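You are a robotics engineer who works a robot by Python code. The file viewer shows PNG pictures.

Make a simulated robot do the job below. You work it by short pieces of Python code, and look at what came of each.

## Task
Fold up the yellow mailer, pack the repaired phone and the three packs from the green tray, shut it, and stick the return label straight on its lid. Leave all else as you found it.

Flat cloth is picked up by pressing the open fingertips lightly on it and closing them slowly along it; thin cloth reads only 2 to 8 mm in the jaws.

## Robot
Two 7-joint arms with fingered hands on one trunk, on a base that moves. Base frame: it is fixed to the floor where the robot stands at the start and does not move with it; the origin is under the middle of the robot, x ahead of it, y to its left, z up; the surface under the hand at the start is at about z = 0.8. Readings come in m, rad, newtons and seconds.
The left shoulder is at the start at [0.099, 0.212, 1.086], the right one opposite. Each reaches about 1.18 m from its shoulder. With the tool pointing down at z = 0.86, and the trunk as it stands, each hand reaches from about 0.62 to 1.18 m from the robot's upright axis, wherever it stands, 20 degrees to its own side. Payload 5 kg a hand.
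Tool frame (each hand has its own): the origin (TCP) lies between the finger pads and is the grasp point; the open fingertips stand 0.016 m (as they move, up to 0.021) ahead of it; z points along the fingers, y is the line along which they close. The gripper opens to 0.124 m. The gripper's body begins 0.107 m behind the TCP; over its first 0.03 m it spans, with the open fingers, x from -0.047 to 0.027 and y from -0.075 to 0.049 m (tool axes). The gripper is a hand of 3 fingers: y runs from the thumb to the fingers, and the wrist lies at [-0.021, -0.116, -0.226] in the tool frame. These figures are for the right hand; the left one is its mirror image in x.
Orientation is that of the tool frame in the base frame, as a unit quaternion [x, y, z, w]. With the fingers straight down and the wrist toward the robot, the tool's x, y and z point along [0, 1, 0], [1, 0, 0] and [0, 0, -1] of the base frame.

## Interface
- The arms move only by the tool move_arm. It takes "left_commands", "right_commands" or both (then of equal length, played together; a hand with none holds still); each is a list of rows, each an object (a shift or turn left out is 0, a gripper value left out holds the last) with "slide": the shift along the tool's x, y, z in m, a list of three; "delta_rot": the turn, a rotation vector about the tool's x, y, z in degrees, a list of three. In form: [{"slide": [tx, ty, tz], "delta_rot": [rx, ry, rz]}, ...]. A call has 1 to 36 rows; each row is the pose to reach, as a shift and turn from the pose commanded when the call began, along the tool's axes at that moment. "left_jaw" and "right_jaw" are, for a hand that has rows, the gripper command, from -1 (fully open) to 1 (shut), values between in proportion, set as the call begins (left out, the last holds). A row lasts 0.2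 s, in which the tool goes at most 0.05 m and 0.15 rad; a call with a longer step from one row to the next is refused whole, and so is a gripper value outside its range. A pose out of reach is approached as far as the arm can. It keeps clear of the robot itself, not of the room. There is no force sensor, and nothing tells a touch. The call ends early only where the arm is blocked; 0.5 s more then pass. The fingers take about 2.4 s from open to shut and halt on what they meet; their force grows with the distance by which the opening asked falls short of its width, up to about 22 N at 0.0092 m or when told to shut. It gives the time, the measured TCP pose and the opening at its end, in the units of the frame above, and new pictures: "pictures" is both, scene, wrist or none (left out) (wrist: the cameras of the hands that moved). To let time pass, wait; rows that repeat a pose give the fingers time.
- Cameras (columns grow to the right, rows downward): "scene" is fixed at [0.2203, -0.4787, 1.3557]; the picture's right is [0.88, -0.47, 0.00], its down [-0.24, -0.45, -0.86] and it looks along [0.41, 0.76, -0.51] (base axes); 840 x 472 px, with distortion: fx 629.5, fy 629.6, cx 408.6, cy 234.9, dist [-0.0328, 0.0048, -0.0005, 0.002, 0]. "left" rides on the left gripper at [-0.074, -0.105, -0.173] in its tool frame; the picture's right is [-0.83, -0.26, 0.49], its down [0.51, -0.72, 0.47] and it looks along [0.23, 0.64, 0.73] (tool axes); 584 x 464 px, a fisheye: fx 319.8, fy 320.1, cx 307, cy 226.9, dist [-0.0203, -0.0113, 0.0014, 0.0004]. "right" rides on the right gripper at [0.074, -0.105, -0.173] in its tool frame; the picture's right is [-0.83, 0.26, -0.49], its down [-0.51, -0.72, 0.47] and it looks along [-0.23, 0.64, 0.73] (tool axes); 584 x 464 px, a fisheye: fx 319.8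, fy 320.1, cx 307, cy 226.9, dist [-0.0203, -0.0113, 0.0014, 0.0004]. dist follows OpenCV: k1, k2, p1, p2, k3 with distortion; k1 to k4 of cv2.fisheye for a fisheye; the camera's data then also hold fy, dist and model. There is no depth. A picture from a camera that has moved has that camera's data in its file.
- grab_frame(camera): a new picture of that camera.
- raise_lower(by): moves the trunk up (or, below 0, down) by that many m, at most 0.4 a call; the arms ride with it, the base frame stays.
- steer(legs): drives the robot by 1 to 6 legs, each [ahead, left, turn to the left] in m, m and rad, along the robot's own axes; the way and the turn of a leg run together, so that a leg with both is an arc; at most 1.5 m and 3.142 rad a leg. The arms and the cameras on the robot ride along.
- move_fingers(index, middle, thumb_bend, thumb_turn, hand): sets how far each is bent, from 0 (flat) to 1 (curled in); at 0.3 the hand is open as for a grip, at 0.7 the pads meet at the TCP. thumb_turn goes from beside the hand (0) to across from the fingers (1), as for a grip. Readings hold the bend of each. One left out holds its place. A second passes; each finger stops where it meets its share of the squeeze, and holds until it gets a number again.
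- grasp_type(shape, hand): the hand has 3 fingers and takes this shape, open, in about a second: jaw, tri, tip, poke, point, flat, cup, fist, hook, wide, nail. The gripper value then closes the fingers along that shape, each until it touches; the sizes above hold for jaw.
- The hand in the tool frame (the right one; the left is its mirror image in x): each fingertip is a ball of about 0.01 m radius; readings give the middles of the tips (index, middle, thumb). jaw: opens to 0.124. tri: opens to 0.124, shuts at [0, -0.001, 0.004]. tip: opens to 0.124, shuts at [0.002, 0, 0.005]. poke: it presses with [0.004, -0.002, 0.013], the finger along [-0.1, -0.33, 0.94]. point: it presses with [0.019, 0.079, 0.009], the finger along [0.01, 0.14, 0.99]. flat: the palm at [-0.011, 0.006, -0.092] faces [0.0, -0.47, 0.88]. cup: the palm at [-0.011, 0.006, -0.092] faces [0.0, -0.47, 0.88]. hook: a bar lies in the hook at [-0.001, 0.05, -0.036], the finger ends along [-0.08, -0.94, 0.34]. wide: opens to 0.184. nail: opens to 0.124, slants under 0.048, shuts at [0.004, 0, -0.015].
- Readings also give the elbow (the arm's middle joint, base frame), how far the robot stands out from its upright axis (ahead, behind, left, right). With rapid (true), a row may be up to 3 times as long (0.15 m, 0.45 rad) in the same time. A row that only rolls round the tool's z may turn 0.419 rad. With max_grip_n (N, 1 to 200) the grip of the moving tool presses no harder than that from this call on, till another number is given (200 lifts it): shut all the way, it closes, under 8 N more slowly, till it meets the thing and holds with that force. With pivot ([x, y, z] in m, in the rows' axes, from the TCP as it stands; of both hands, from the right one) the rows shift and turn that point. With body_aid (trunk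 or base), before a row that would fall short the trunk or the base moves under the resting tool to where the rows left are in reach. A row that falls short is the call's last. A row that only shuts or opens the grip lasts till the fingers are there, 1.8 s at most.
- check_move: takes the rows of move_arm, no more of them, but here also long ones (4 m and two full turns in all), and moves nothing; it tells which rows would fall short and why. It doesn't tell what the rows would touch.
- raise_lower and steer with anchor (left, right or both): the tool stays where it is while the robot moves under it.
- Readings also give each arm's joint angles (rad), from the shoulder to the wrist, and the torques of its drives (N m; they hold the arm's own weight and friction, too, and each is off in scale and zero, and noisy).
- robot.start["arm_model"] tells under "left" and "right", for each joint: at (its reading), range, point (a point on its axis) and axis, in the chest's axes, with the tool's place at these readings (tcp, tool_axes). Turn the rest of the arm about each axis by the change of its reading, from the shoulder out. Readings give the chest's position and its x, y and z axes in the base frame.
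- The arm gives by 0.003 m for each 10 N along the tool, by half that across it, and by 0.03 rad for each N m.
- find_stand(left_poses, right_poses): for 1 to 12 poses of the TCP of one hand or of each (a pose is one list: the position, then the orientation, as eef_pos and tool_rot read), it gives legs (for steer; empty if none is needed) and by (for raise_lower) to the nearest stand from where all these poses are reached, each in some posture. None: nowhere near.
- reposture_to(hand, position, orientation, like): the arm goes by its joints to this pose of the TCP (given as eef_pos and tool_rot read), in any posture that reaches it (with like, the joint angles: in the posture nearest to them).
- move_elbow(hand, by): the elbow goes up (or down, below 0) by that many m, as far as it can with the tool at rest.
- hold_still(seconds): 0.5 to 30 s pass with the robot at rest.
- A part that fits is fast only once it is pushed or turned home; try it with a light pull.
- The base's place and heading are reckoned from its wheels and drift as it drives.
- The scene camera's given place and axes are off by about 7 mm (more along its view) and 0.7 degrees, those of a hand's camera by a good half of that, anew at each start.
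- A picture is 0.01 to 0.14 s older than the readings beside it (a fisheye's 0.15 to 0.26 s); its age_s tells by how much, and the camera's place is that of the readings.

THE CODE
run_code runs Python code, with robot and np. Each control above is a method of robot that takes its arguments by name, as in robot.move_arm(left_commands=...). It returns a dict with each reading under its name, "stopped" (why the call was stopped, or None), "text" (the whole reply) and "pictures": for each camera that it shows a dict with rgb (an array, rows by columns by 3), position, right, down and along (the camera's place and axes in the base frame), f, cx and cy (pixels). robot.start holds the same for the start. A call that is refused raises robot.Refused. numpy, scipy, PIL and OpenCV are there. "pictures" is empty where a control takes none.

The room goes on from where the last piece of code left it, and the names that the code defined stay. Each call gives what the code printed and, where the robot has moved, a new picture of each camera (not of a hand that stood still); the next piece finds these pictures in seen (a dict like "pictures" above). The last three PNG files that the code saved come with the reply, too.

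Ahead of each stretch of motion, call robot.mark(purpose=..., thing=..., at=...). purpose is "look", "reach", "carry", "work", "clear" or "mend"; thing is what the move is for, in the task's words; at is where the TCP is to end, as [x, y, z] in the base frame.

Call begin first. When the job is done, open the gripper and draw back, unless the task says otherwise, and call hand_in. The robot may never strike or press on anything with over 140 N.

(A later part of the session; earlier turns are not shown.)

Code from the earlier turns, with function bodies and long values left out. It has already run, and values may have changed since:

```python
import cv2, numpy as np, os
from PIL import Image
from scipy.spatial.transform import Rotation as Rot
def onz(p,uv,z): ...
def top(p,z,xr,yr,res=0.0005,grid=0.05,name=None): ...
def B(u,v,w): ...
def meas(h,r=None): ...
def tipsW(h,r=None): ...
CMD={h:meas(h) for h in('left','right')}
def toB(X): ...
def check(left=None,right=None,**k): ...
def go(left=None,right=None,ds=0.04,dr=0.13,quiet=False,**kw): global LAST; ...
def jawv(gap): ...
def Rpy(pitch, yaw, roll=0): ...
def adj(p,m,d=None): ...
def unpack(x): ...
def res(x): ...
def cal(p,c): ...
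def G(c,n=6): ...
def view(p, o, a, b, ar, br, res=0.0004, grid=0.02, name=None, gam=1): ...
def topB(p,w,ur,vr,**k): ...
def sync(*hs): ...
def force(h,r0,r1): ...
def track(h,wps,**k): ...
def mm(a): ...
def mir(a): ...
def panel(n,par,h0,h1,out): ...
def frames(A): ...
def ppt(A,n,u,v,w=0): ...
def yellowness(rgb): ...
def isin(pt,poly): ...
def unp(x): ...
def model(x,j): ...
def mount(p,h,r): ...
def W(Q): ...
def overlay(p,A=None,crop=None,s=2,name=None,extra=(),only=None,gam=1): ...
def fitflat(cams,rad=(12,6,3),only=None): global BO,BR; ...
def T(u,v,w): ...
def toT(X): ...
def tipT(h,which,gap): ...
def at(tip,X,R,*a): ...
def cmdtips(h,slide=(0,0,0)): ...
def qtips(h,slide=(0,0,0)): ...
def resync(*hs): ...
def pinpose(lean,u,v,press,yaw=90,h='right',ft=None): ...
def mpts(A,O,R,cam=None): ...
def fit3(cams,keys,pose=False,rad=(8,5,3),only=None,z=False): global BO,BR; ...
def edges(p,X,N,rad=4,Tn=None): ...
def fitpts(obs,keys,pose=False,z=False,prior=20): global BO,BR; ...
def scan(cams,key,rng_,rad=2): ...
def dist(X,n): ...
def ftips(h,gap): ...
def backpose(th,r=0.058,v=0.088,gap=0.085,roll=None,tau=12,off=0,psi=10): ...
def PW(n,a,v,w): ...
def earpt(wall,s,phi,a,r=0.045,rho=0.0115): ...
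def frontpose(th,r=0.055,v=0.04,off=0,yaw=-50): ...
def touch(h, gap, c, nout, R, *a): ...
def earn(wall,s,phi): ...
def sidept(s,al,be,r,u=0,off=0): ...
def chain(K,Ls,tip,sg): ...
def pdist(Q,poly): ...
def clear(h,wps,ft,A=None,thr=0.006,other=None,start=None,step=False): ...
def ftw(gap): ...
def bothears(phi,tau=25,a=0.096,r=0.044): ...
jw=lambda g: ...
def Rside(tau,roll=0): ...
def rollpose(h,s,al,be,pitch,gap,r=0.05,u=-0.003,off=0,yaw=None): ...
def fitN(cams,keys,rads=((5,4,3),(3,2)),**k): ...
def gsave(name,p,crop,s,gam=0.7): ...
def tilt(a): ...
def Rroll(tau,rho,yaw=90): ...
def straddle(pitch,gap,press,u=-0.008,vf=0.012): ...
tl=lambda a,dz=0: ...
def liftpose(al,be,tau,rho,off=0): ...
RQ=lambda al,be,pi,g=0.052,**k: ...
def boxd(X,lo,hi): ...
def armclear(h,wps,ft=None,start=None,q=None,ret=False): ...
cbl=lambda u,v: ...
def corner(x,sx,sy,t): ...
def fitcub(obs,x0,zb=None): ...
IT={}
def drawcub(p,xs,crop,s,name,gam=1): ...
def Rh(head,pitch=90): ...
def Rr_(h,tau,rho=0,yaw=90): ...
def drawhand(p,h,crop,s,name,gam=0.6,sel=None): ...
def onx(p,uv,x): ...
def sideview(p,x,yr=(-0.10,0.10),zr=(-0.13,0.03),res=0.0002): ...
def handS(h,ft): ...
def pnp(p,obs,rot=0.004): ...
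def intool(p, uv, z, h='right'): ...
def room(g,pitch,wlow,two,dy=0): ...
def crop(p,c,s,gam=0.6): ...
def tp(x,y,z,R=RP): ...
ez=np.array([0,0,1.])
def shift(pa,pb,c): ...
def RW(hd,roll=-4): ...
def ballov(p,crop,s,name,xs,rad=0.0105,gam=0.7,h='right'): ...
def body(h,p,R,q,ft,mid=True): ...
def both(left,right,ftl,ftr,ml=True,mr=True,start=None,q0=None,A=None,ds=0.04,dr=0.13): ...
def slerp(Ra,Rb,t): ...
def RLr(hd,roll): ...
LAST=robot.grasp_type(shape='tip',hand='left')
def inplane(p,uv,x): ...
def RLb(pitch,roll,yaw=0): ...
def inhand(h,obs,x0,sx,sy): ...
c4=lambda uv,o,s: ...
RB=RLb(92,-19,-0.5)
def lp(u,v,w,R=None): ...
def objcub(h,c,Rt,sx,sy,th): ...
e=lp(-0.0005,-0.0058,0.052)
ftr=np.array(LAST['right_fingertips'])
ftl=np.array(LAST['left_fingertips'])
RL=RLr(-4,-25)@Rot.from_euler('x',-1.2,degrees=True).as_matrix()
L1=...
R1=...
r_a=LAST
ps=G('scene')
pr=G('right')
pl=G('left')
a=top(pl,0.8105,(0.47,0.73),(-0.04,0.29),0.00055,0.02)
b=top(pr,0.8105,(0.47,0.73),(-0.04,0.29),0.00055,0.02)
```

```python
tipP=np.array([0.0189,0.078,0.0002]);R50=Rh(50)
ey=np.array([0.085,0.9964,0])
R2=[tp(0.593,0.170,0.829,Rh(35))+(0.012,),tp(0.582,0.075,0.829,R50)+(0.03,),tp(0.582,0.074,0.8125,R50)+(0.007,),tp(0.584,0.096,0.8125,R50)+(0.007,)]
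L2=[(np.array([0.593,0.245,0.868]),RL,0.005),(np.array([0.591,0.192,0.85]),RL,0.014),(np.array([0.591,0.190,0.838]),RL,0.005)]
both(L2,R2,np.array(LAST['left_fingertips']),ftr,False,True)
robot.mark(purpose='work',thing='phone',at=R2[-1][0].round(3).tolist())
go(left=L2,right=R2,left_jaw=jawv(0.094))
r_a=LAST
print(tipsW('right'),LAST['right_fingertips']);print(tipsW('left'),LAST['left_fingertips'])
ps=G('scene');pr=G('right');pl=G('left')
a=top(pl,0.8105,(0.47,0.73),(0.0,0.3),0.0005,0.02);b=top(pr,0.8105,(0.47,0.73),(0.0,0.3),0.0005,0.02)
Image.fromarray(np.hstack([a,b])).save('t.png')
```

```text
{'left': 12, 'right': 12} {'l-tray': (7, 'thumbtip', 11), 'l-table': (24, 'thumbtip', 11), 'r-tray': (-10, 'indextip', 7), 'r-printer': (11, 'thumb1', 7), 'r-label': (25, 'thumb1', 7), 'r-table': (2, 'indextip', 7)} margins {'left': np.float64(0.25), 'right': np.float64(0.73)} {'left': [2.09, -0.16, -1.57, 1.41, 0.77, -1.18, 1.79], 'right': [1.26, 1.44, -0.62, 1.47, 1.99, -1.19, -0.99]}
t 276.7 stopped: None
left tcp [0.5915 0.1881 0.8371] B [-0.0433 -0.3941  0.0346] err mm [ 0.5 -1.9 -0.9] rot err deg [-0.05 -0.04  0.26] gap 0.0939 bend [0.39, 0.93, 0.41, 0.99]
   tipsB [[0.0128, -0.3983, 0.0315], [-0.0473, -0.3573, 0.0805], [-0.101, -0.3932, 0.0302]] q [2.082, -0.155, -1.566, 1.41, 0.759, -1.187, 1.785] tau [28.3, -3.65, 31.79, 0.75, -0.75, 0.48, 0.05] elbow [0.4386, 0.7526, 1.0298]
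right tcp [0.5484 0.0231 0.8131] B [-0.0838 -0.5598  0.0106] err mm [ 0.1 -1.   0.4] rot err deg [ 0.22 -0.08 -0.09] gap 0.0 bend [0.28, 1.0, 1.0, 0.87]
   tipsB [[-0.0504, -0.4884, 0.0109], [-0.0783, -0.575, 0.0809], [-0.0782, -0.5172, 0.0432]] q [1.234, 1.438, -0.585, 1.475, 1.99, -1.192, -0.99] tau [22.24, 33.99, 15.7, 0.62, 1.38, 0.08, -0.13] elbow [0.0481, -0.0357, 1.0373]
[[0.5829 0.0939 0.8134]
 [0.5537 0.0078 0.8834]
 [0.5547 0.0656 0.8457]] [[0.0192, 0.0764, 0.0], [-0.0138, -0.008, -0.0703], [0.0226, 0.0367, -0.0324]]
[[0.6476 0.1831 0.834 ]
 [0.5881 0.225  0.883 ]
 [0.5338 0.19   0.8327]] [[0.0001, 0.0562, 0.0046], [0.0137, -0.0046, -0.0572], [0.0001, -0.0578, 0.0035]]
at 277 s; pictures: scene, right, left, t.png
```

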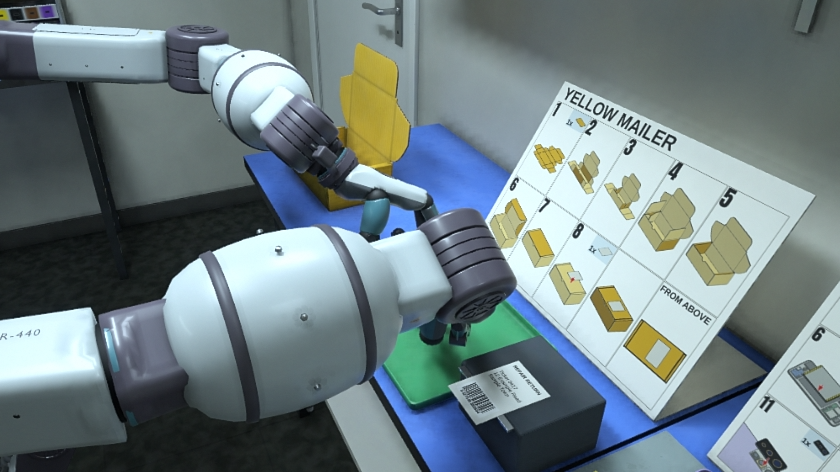

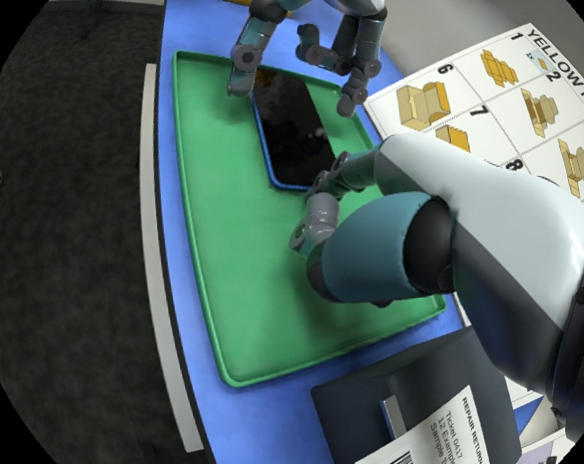

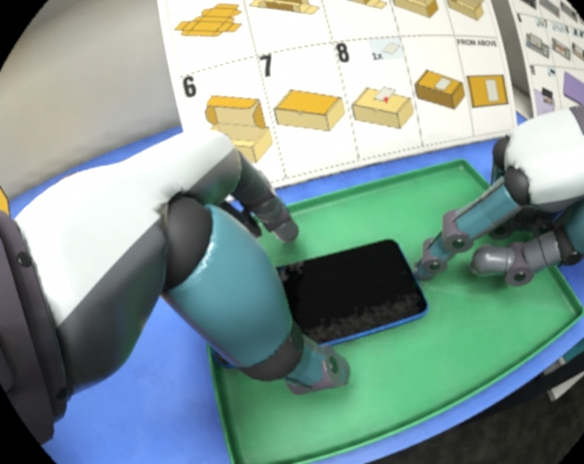

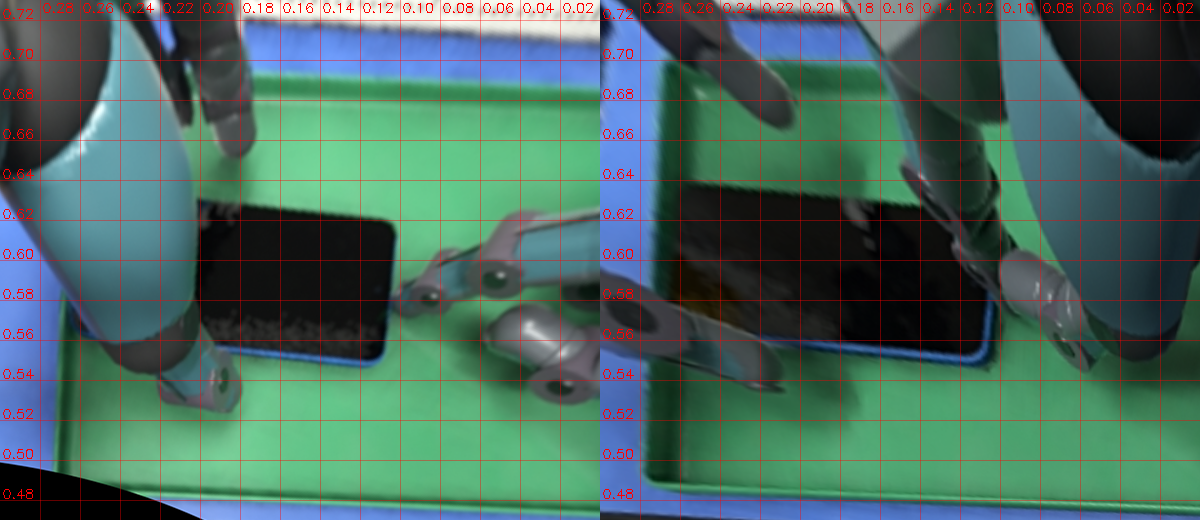

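```python
RL2=RLr(-4.8,-25)@Rot.from_euler('x',-0.8,degrees=True).as_matrix()
pL=np.array([0.5905,0.1935,0.8158])
robot.mark(purpose='reach',thing='phone',at=pL.tolist())
go(left=[(pL+[0,0,0.006],RL2,0.008),(pL,RL2,0.003)])
r_b=LAST; print(tipsW('left'),LAST['left_fingertips'],force('left',r_a,r_b))
p0,R0=CMD['right']; ps0=G('scene'); pl0_=G('left')
robot.mark(purpose='work',thing='phone',at=(p0+0.009*ey).round(3).tolist())
go(right=[(p0+0.009*ey-0.0007*ez,R0,0.003)])
r_c=LAST; print(tipsW('right'),LAST['right_fingertips'],force('right',r_a,r_c),force('left',r_a,r_c))
ps=G('scene');pr=G('right');pl=G('left')
print('FR',shift(ps0,ps,(402,394,426,414)))
gsave('l.png',pl,(190,170,490,420),4,0.8)
gsave('r.png',pr,(205,30,375,210),6,0.8)
```

```text
t 278.1 stopped: None
left tcp [0.5896 0.1946 0.8194] B [-0.0453 -0.3877  0.0169] err mm [-0.9  1.1  3.6] rot err deg [-0.12  0.71 -0.1 ] gap 0.0938 bend [0.39, 0.93, 0.41, 0.98]
   tipsB [[0.0107, -0.3931, 0.0127], [-0.0476, -0.3507, 0.0628], [-0.1037, -0.3862, 0.0144]] q [2.07, -0.141, -1.576, 1.408, 0.773, -1.154, 1.766] tau [23.34, -6.08, 23.19, 1.4, -0.11, -0.13, -0.36] elbow [0.4393, 0.7574, 1.0237]
[[0.6455 0.1883 0.8152]
 [0.5879 0.2316 0.8653]
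 [0.5312 0.197  0.8169]] [[0.0001, 0.0562, 0.0046], [0.0137, -0.0046, -0.0572], [-0.001, -0.0584, 0.0032]] [  0.1  -3.3 -11.2]
t 279.3 stopped: None
right tcp [0.5488 0.0316 0.8125] B [-0.0836 -0.5513  0.01  ] err mm [-0.3 -1.5  0.5] rot err deg [ 0.28 -0.23 -0.5 ] gap 0.1191 bend [0.29, 1.0, 1.0, 0.87]
   tipsB [[-0.0485, -0.4814, 0.0099], [-0.0783, -0.5666, 0.0802], [-0.0777, -0.5088, 0.0426]] q [1.232, 1.443, -0.583, 1.497, 1.988, -1.176, -0.967] tau [20.71, 30.82, 14.65, 3.28, 2.49, -0.12, -0.08] elbow [0.0451, -0.0368, 1.0335]
[[0.585  0.1009 0.8124]
 [0.5538 0.0162 0.8827]
 [0.5553 0.074  0.8451]] [[0.0175, 0.0762, 0.0006], [-0.0138, -0.008, -0.0703], [0.0226, 0.0367, -0.0324]] [-0.1  5.3 -1.8] [  0.1  -5.2 -12.9]
FR (array([[1.81, 3.53, 0.  ]]), 0.92)
at 279 s; pictures: scene, right, left, l.png, r.png
```

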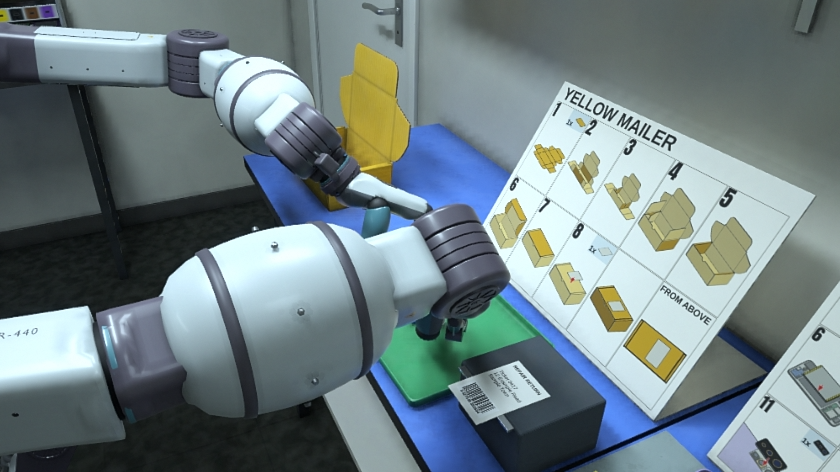

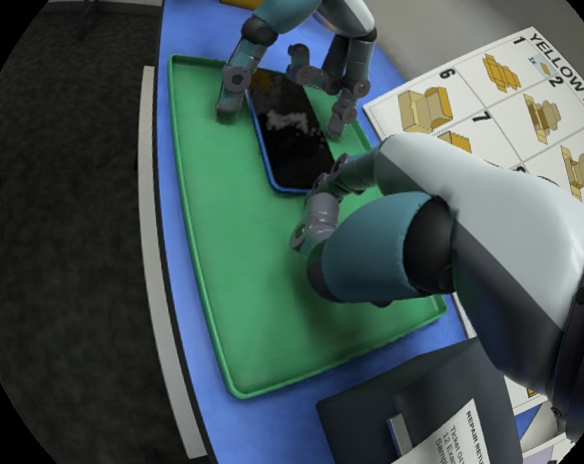

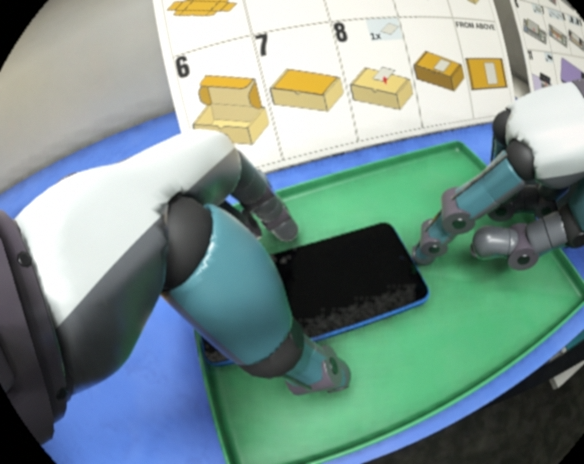

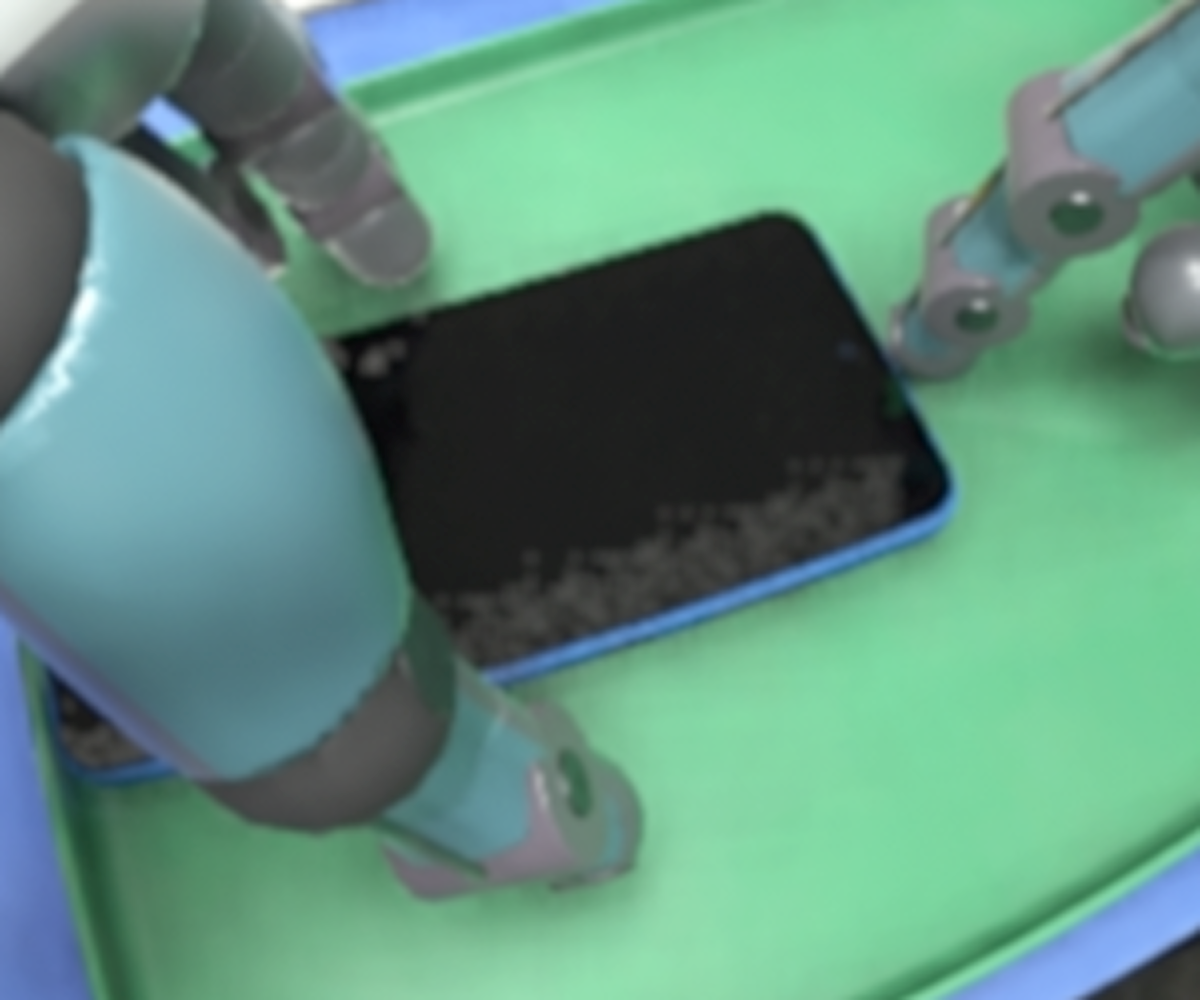

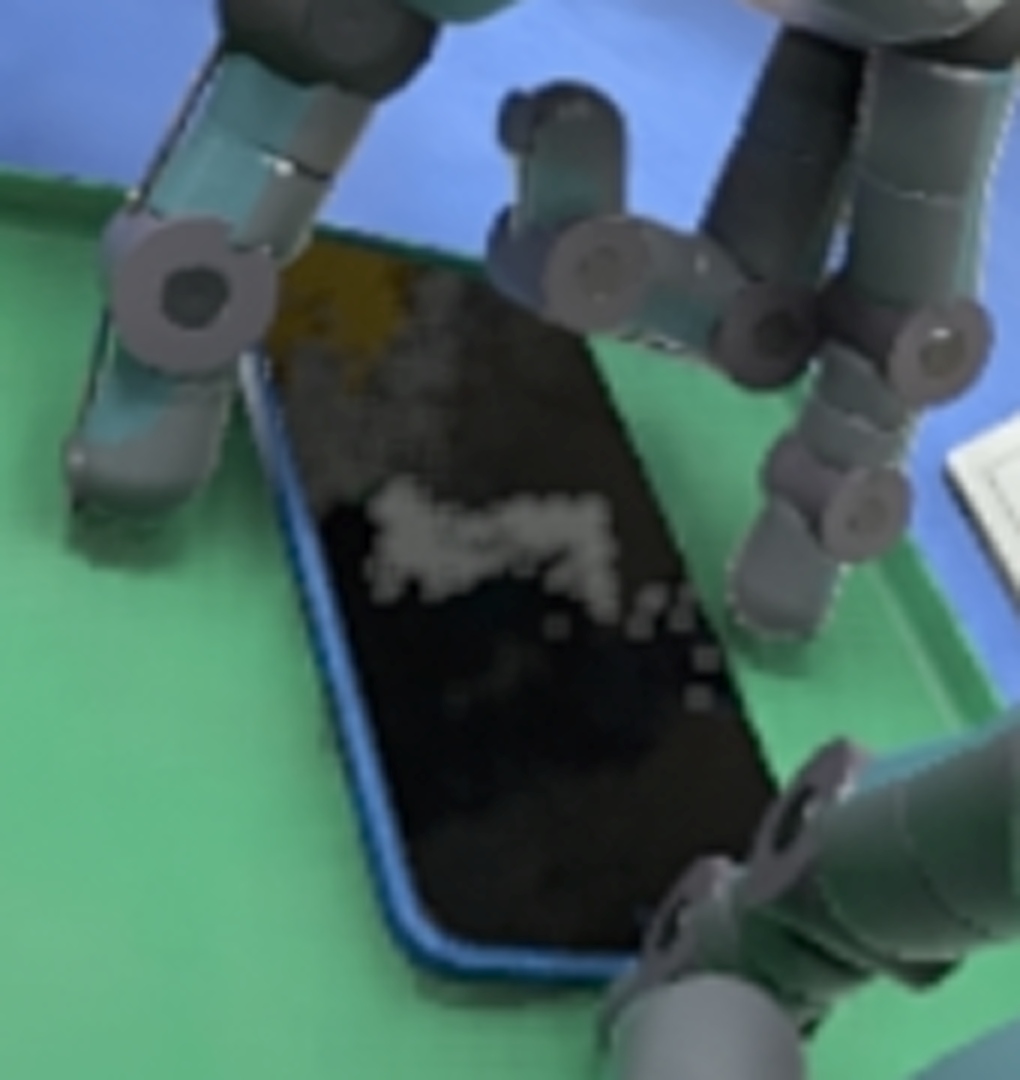

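```python
p0,R0=CMD['right']
robot.mark(purpose='work',thing='phone',at=(p0+0.003*ey+0.014*ez).round(3).tolist())
go(right=[(p0+0.0012*ey+0.002*ez,R0,0.003),(p0+0.0033*ey+0.014*ez,R0,0.004)])
r_e=LAST; print(tipsW('right'),LAST['right_fingertips'],force('right',r_a,r_e),force('left',r_a,r_e));print(tipsW('left'))
ps=G('scene');pr=G('right');pl1=G('left')
print('FR',shift(ps0,ps,(402,394,426,414)))
gsave('l.png',pl1,(190,170,490,420),4,0.8)
gsave('r.png',pr,(205,40,375,220),6,0.8)
```

```text
t 280.9 stopped: None
right tcp [0.5489 0.0334 0.8255] B [-0.0835 -0.5495  0.023 ] err mm [-0.5 -3.  -0.5] rot err deg [-0.32  0.12 -0.6 ] gap 0.0002 bend [0.28, 1.0, 1.0, 0.87]
   tipsB [[-0.048, -0.4767, 0.0222], [-0.0778, -0.5641, 0.0934], [-0.0774, -0.5066, 0.0551]] q [1.251, 1.442, -0.572, 1.506, 1.969, -1.204, -0.942] tau [22.93, 31.79, 17.02, 2.88, 2.53, 0.07, -0.05] elbow [0.0508, -0.0368, 1.0358]
[[0.5855 0.1056 0.8247]
 [0.5543 0.0187 0.8959]
 [0.5557 0.0762 0.8576]] [[0.0192, 0.0786, 0.0003], [-0.0138, -0.008, -0.0703], [0.0226, 0.0367, -0.0324]] [0.2 4.5 1.6] [  0.   -3.  -12.7]
[[0.6416 0.1873 0.8137]
 [0.5898 0.2315 0.8684]
 [0.5383 0.194  0.815 ]]
FR (array([[3.11, 7.03, 0.  ]]), 0.99)
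at 281 s; pictures: scene, right, left, l.png, r.png
```

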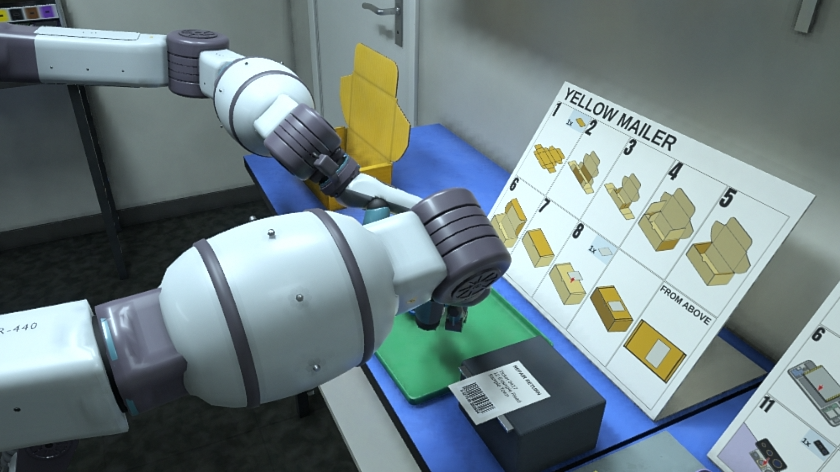

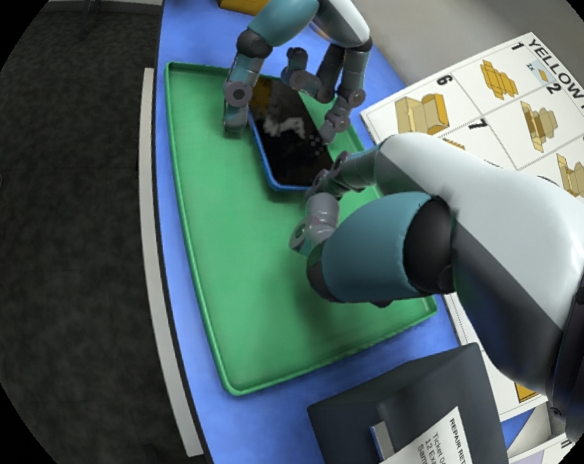

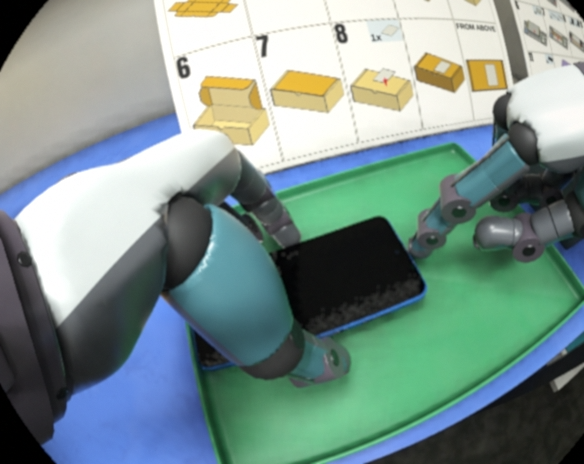

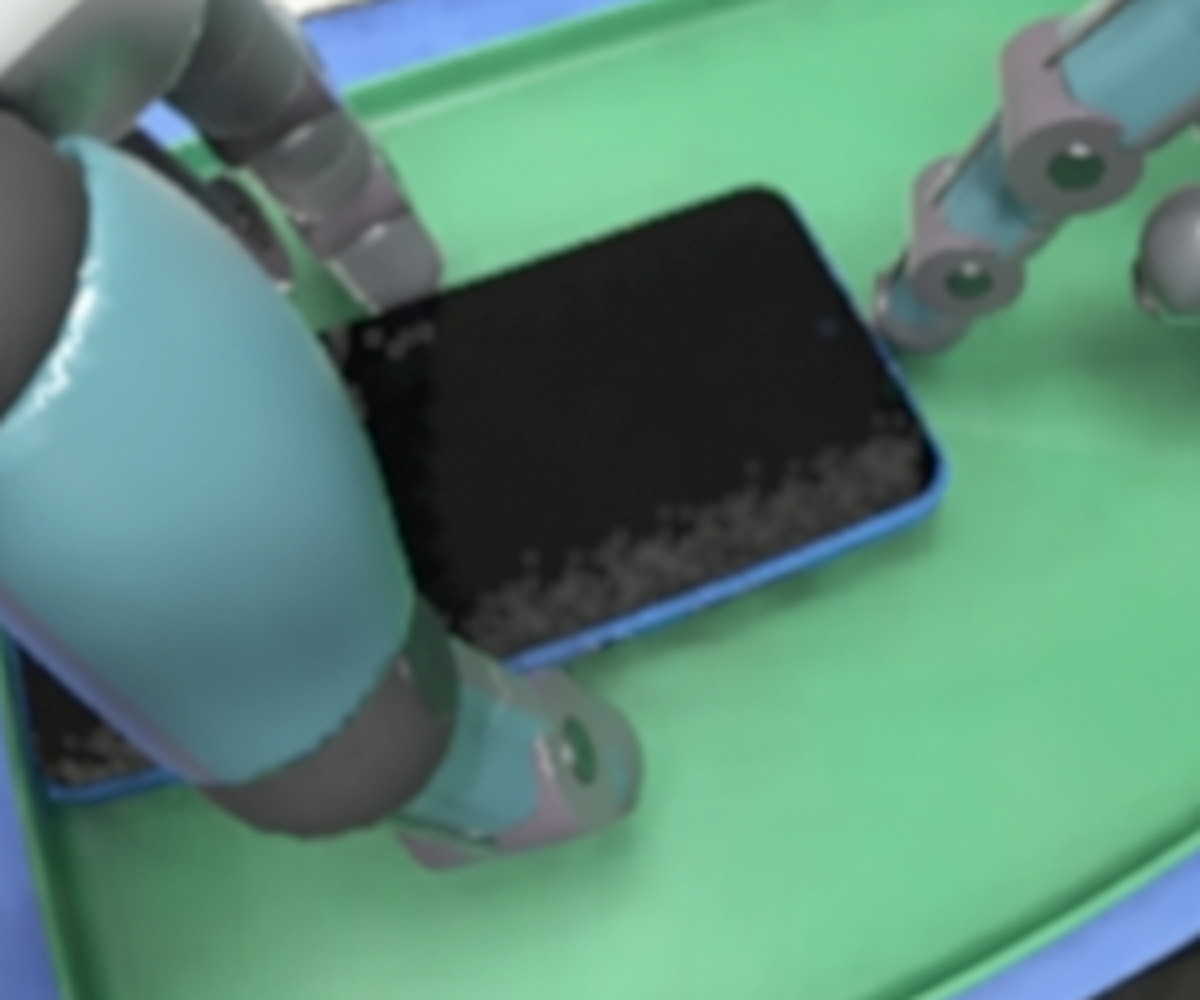

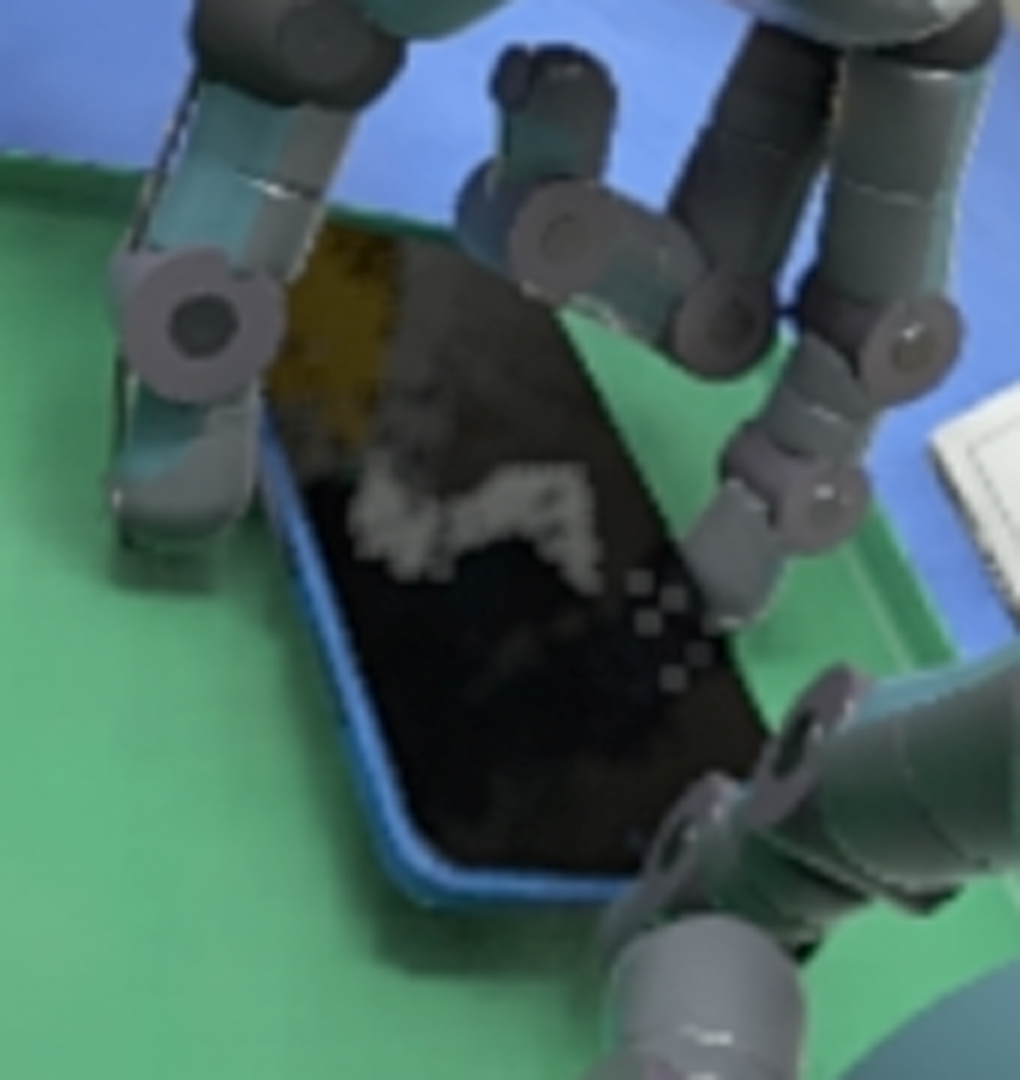

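```python
robot.mark(purpose='reach',thing='phone',at=pL.tolist())
go(left=[(pL+[0,0.001,0.0012],RL2),(pL+[0,0.001,0.0012],RL2),(pL+[0,0.001,0.0012],RL2)],left_jaw=1,max_grip_n=20)
r_f=LAST; print(tipsW('left'),LAST['left_fingertips'],force('left',r_a,r_f))
pr=G('right');pl1=G('left')
gsave('l.png',pl1,(190,170,490,420),4,0.8)
gsave('r.png',pr,(205,40,375,220),6,0.8)
```

```text
t 282.0 stopped: None
left tcp [0.5895 0.1934 0.8205] B [-0.0454 -0.3889  0.018 ] err mm [-1.  -1.1  3.5] rot err deg [-0.03  0.49  0.03] gap 0.0677 bend [0.48, 1.0, 0.48, 1.0]
   tipsB [[-0.003, -0.3931, 0.0141], [-0.0472, -0.3474, 0.076], [-0.0917, -0.3901, 0.0165]] q [2.07, -0.141, -1.576, 1.414, 0.768, -1.157, 1.772] tau [24.83, -5.3, 23.8, 0.4, -0.49, -0.36, -0.45] elbow [0.4393, 0.7574, 1.0237]
[[0.6319 0.1885 0.8166]
 [0.5884 0.2349 0.8785]
 [0.5432 0.1929 0.819 ]] [[0.0003, 0.0426, 0.0044], [0.0128, -0.0041, -0.07], [-0.0031, -0.0461, 0.0029]] [ 1.2 -2.4 -9.7]
at 282 s; pictures: scene, left, l.png, r.png
```

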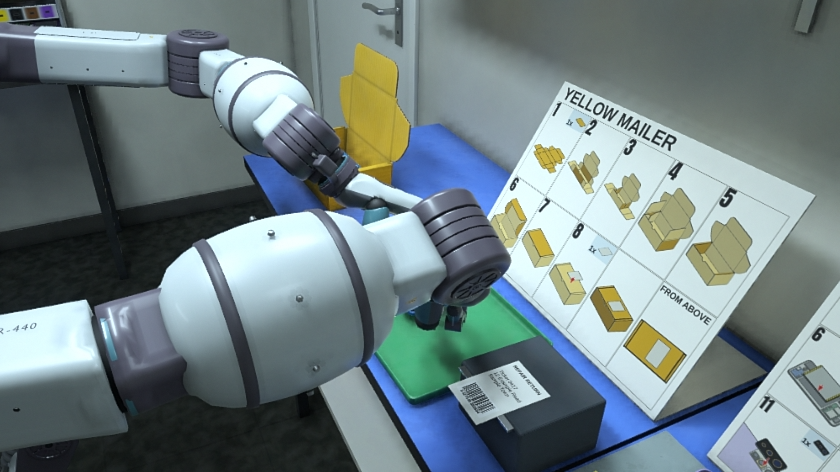

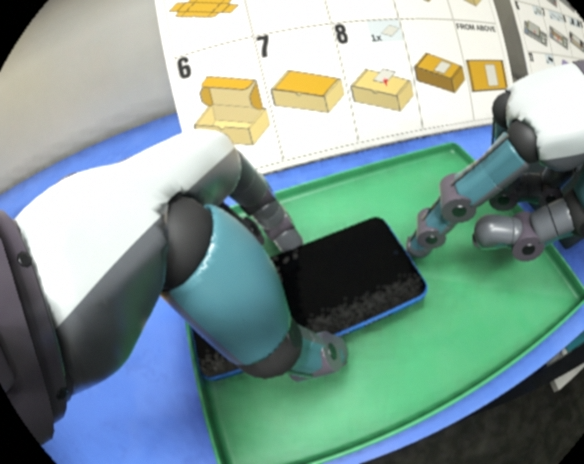

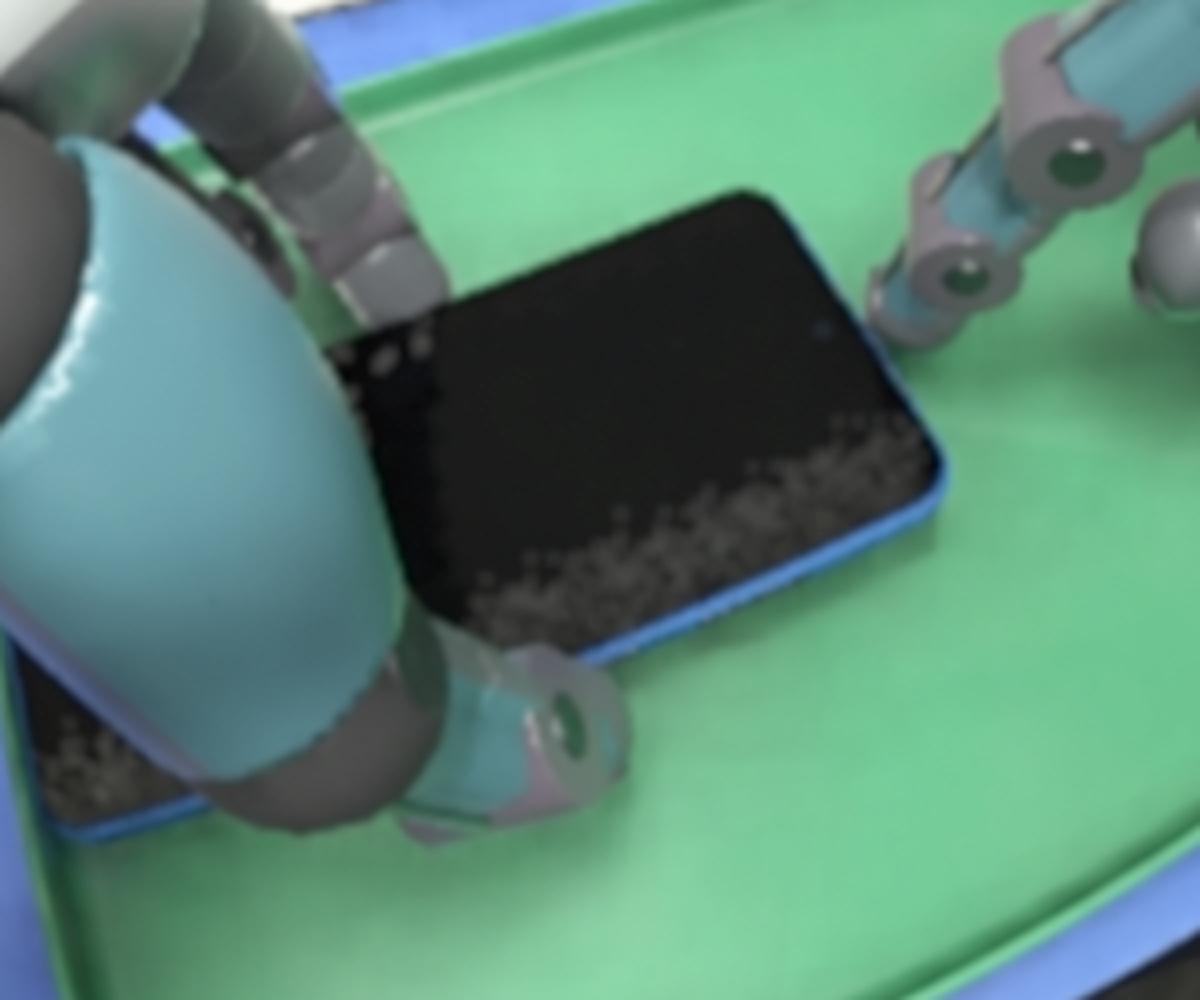

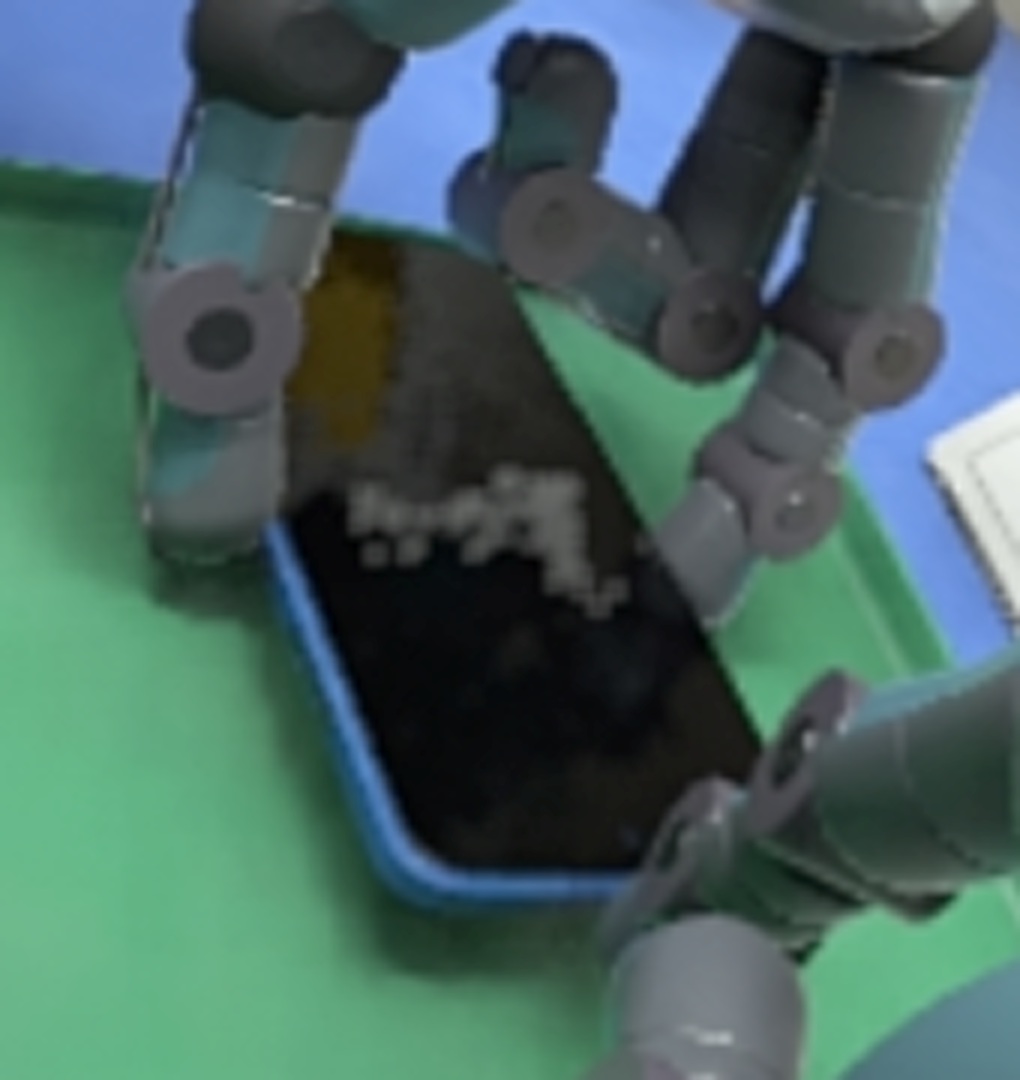

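```python
pl0,Rl0=CMD['left'];pr0_,Rr0=CMD['right']
robot.mark(purpose='carry',thing='phone',at=B(0,0,0.045).round(3).tolist())
go(left=[(pl0+[0,0,0.001],Rl0),(pl0+[0,-0.002,0.008],Rl0,0.004),(pl0+[0,-0.002,0.024],Rl0,0.006)],right=[(pr0_-0.012*ey,Rr0,0.012),(pr0_-0.016*ey+[-0.01,0,0.02],Rr0,0.012)])
print(tipsW('left'),LAST['left_fingertips'])
ps=G('scene');pr=G('right');pl2=G('left')
gsave('l.png',pl2,(190,170,490,420),4,0.8)
gsave('r.png',pr,(205,30,375,210),6,0.8)
```

```text
t 284.3 stopped: None
left tcp [0.5897 0.1926 0.8392] B [-0.0452 -0.3897  0.0367] err mm [-0.8  0.1 -1.8] rot err deg [-0.15 -0.08  0.07] gap 0.067 bend [0.48, 1.0, 0.48, 1.0]
   tipsB [[-0.0027, -0.3938, 0.0332], [-0.0467, -0.3473, 0.0955], [-0.0911, -0.3889, 0.0329]] q [2.089, -0.147, -1.564, 1.415, 0.78, -1.171, 1.766] tau [28.32, -3.39, 32.95, 0.71, -0.95, 0.83, 0.05] elbow [0.4378, 0.7561, 1.0377]
right tcp [0.5381 0.0207 0.8469] B [-0.0941 -0.5623  0.0444] err mm [0.1 0.3 0.9] rot err deg [ 0.    0.   -0.13] gap 0.0002 bend [0.28, 1.0, 1.0, 0.87]
   tipsB [[-0.0602, -0.4901, 0.0447], [-0.0884, -0.5773, 0.1147], [-0.0884, -0.5196, 0.0768]] q [1.243, 1.475, -0.555, 1.499, 2.007, -1.229, -0.967] tau [20.77, 35.16, 16.84, -0.34, 1.43, 0.35, -0.17] elbow [0.0376, -0.0392, 1.0512]
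[[0.6321 0.1877 0.8357]
 [0.5888 0.235  0.898 ]
 [0.5438 0.1941 0.8354]] [[0.0003, 0.0426, 0.0044], [0.0132, -0.0033, -0.0712], [-0.0005, -0.0459, 0.0037]]
at 284 s; pictures: scene, right, left, l.png, r.png
```

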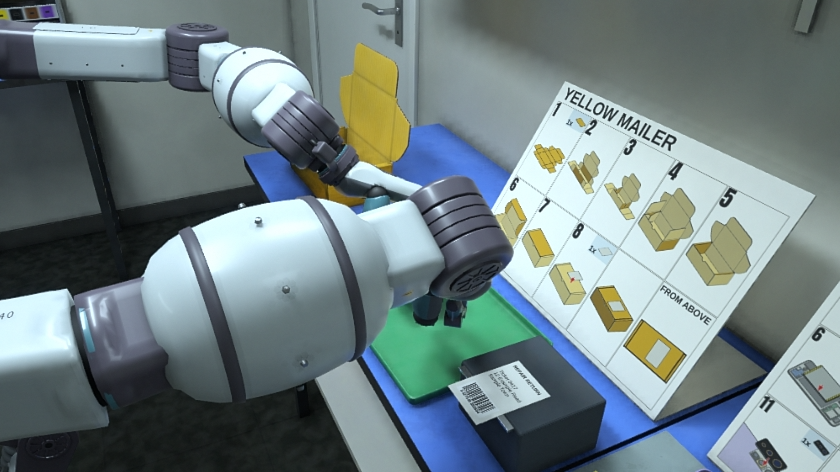

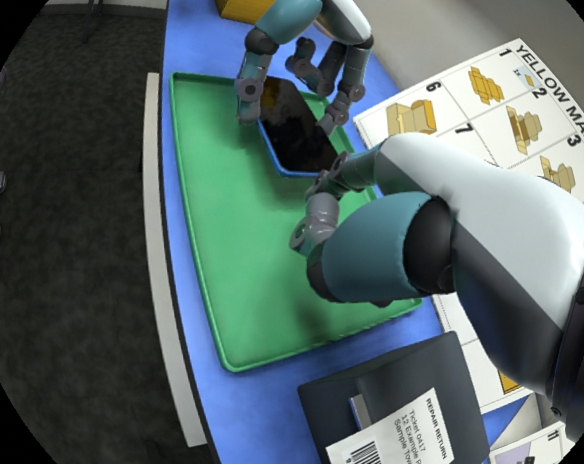

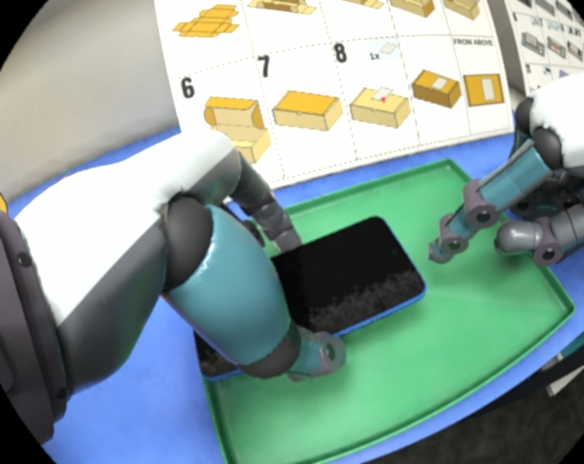

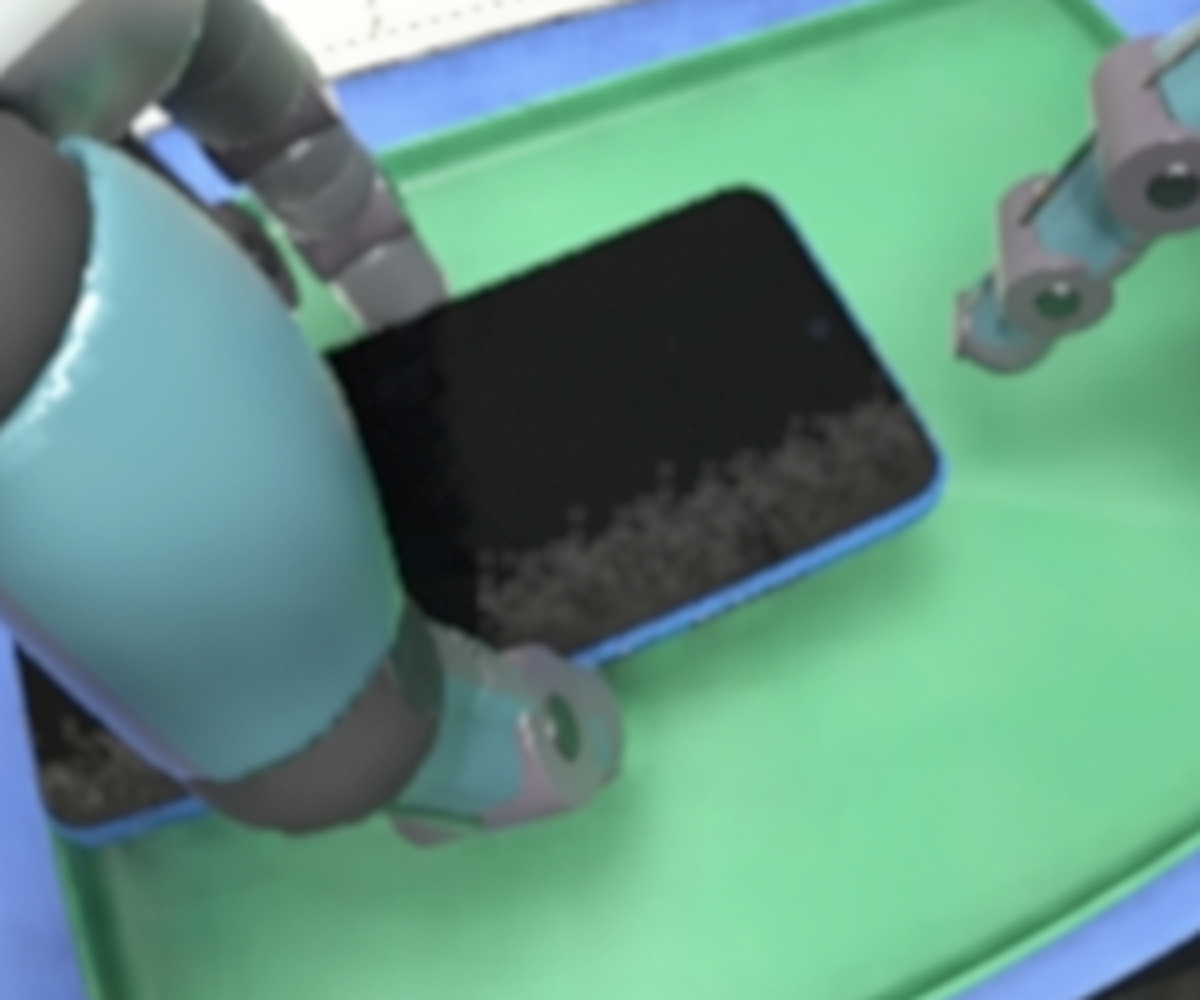

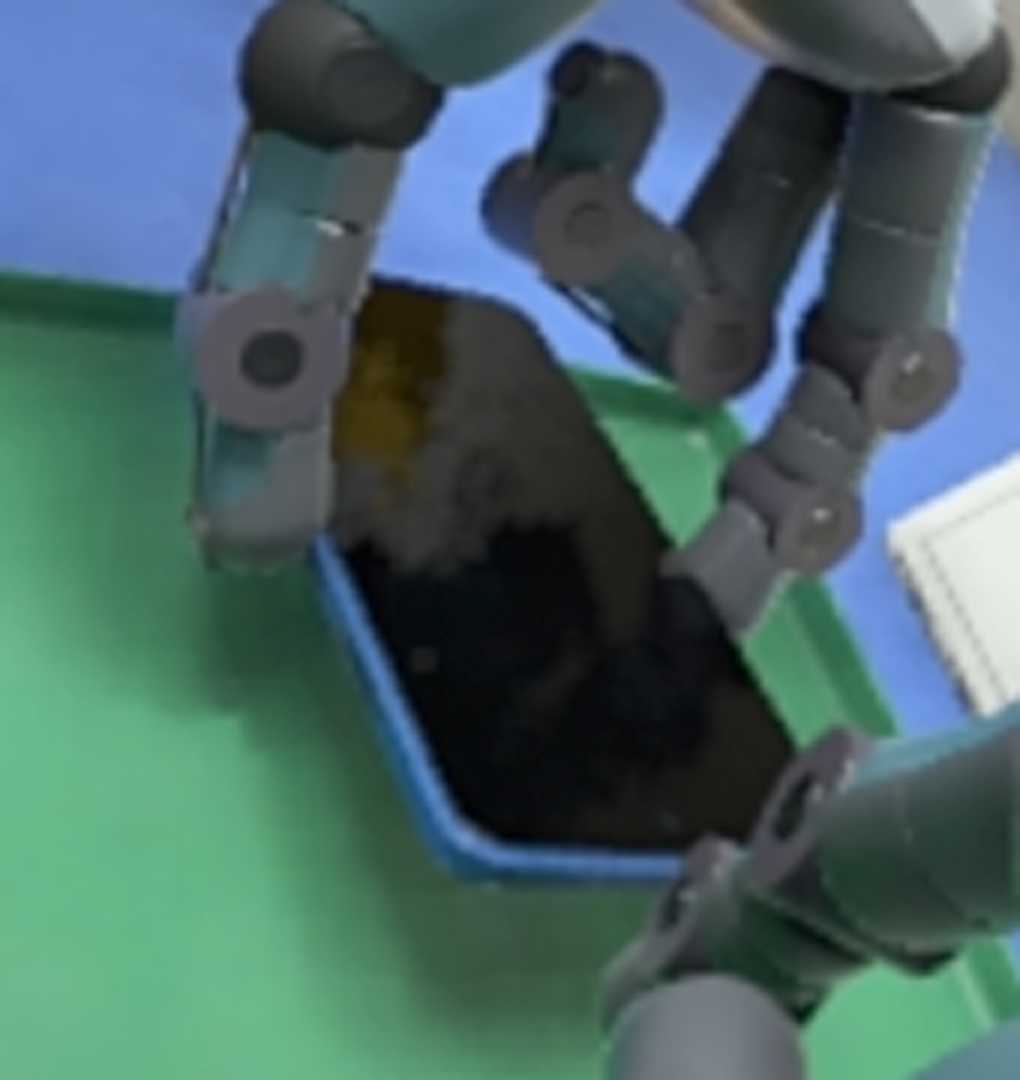

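```python
ob=[(pl2,(1,-1,0),c4((764,173),(190,170),4),1),(pl2,(-1,-1,0),c4((960,477),(190,170),4),1),(pl2,(-1,1,0),c4((51,842),(190,170),4),1),
    (pr,(-1,-1,0),c4((469,850),(205,30),6),0.6),(pr,(1,1,0),c4((520,301),(205,30),6),0.6)]
pp,RR=meas('left');x0=np.r_[0,0,0.004,Rot.from_matrix(RR.T).as_rotvec()]
for sx,sy in((0.075,0.158),(0.074,0.156),(0.073,0.155)):
    cF,RF=inhand('left',ob,x0,sx,sy)
overlay(ps,crop=(270,30,430,220),s=6,name='s.png');
```

```text
tool centre(top) [ 0.0021 -0.0007  0.0006] world [0.5892 0.1943 0.8378] euler zyx [-1.6  2.  -5.8] res [-1.4 -0.1  1.3  0.7 -0.4  0.4  0.8  0.2  1.9  1.4]
tips in object frame [[0.0431, -0.0053, -0.0011], [-0.0036, 0.0344, 0.064], [-0.0452, -0.001, -0.0041]]
tool centre(top) [ 0.001  -0.0016 -0.0009] world [0.5882 0.194  0.8396] euler zyx [-1.3  1.8 -5.3] res [-1.5  0.3  1.2  0.7  0.3  0.1  0.9 -0.5  2.   0.6]
tips in object frame [[0.0442, -0.005, -0.003], [-0.0021, 0.0354, 0.0619], [-0.0442, -0.0004, -0.0056]]
tool centre(top) [ 0.0005 -0.0023 -0.0018] world [0.5875 0.194  0.8406] euler zyx [-1.2  1.3 -5.1] res [-1.3  0.5  1.   0.7  0.6 -0.1  0.9 -0.8  1.9 -0. ]
tips in object frame [[0.0448, -0.0049, -0.0044], [-0.0008, 0.0358, 0.0608], [-0.0435, -0.0002, -0.0062]]
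at 284 s; pictures: s.png
```

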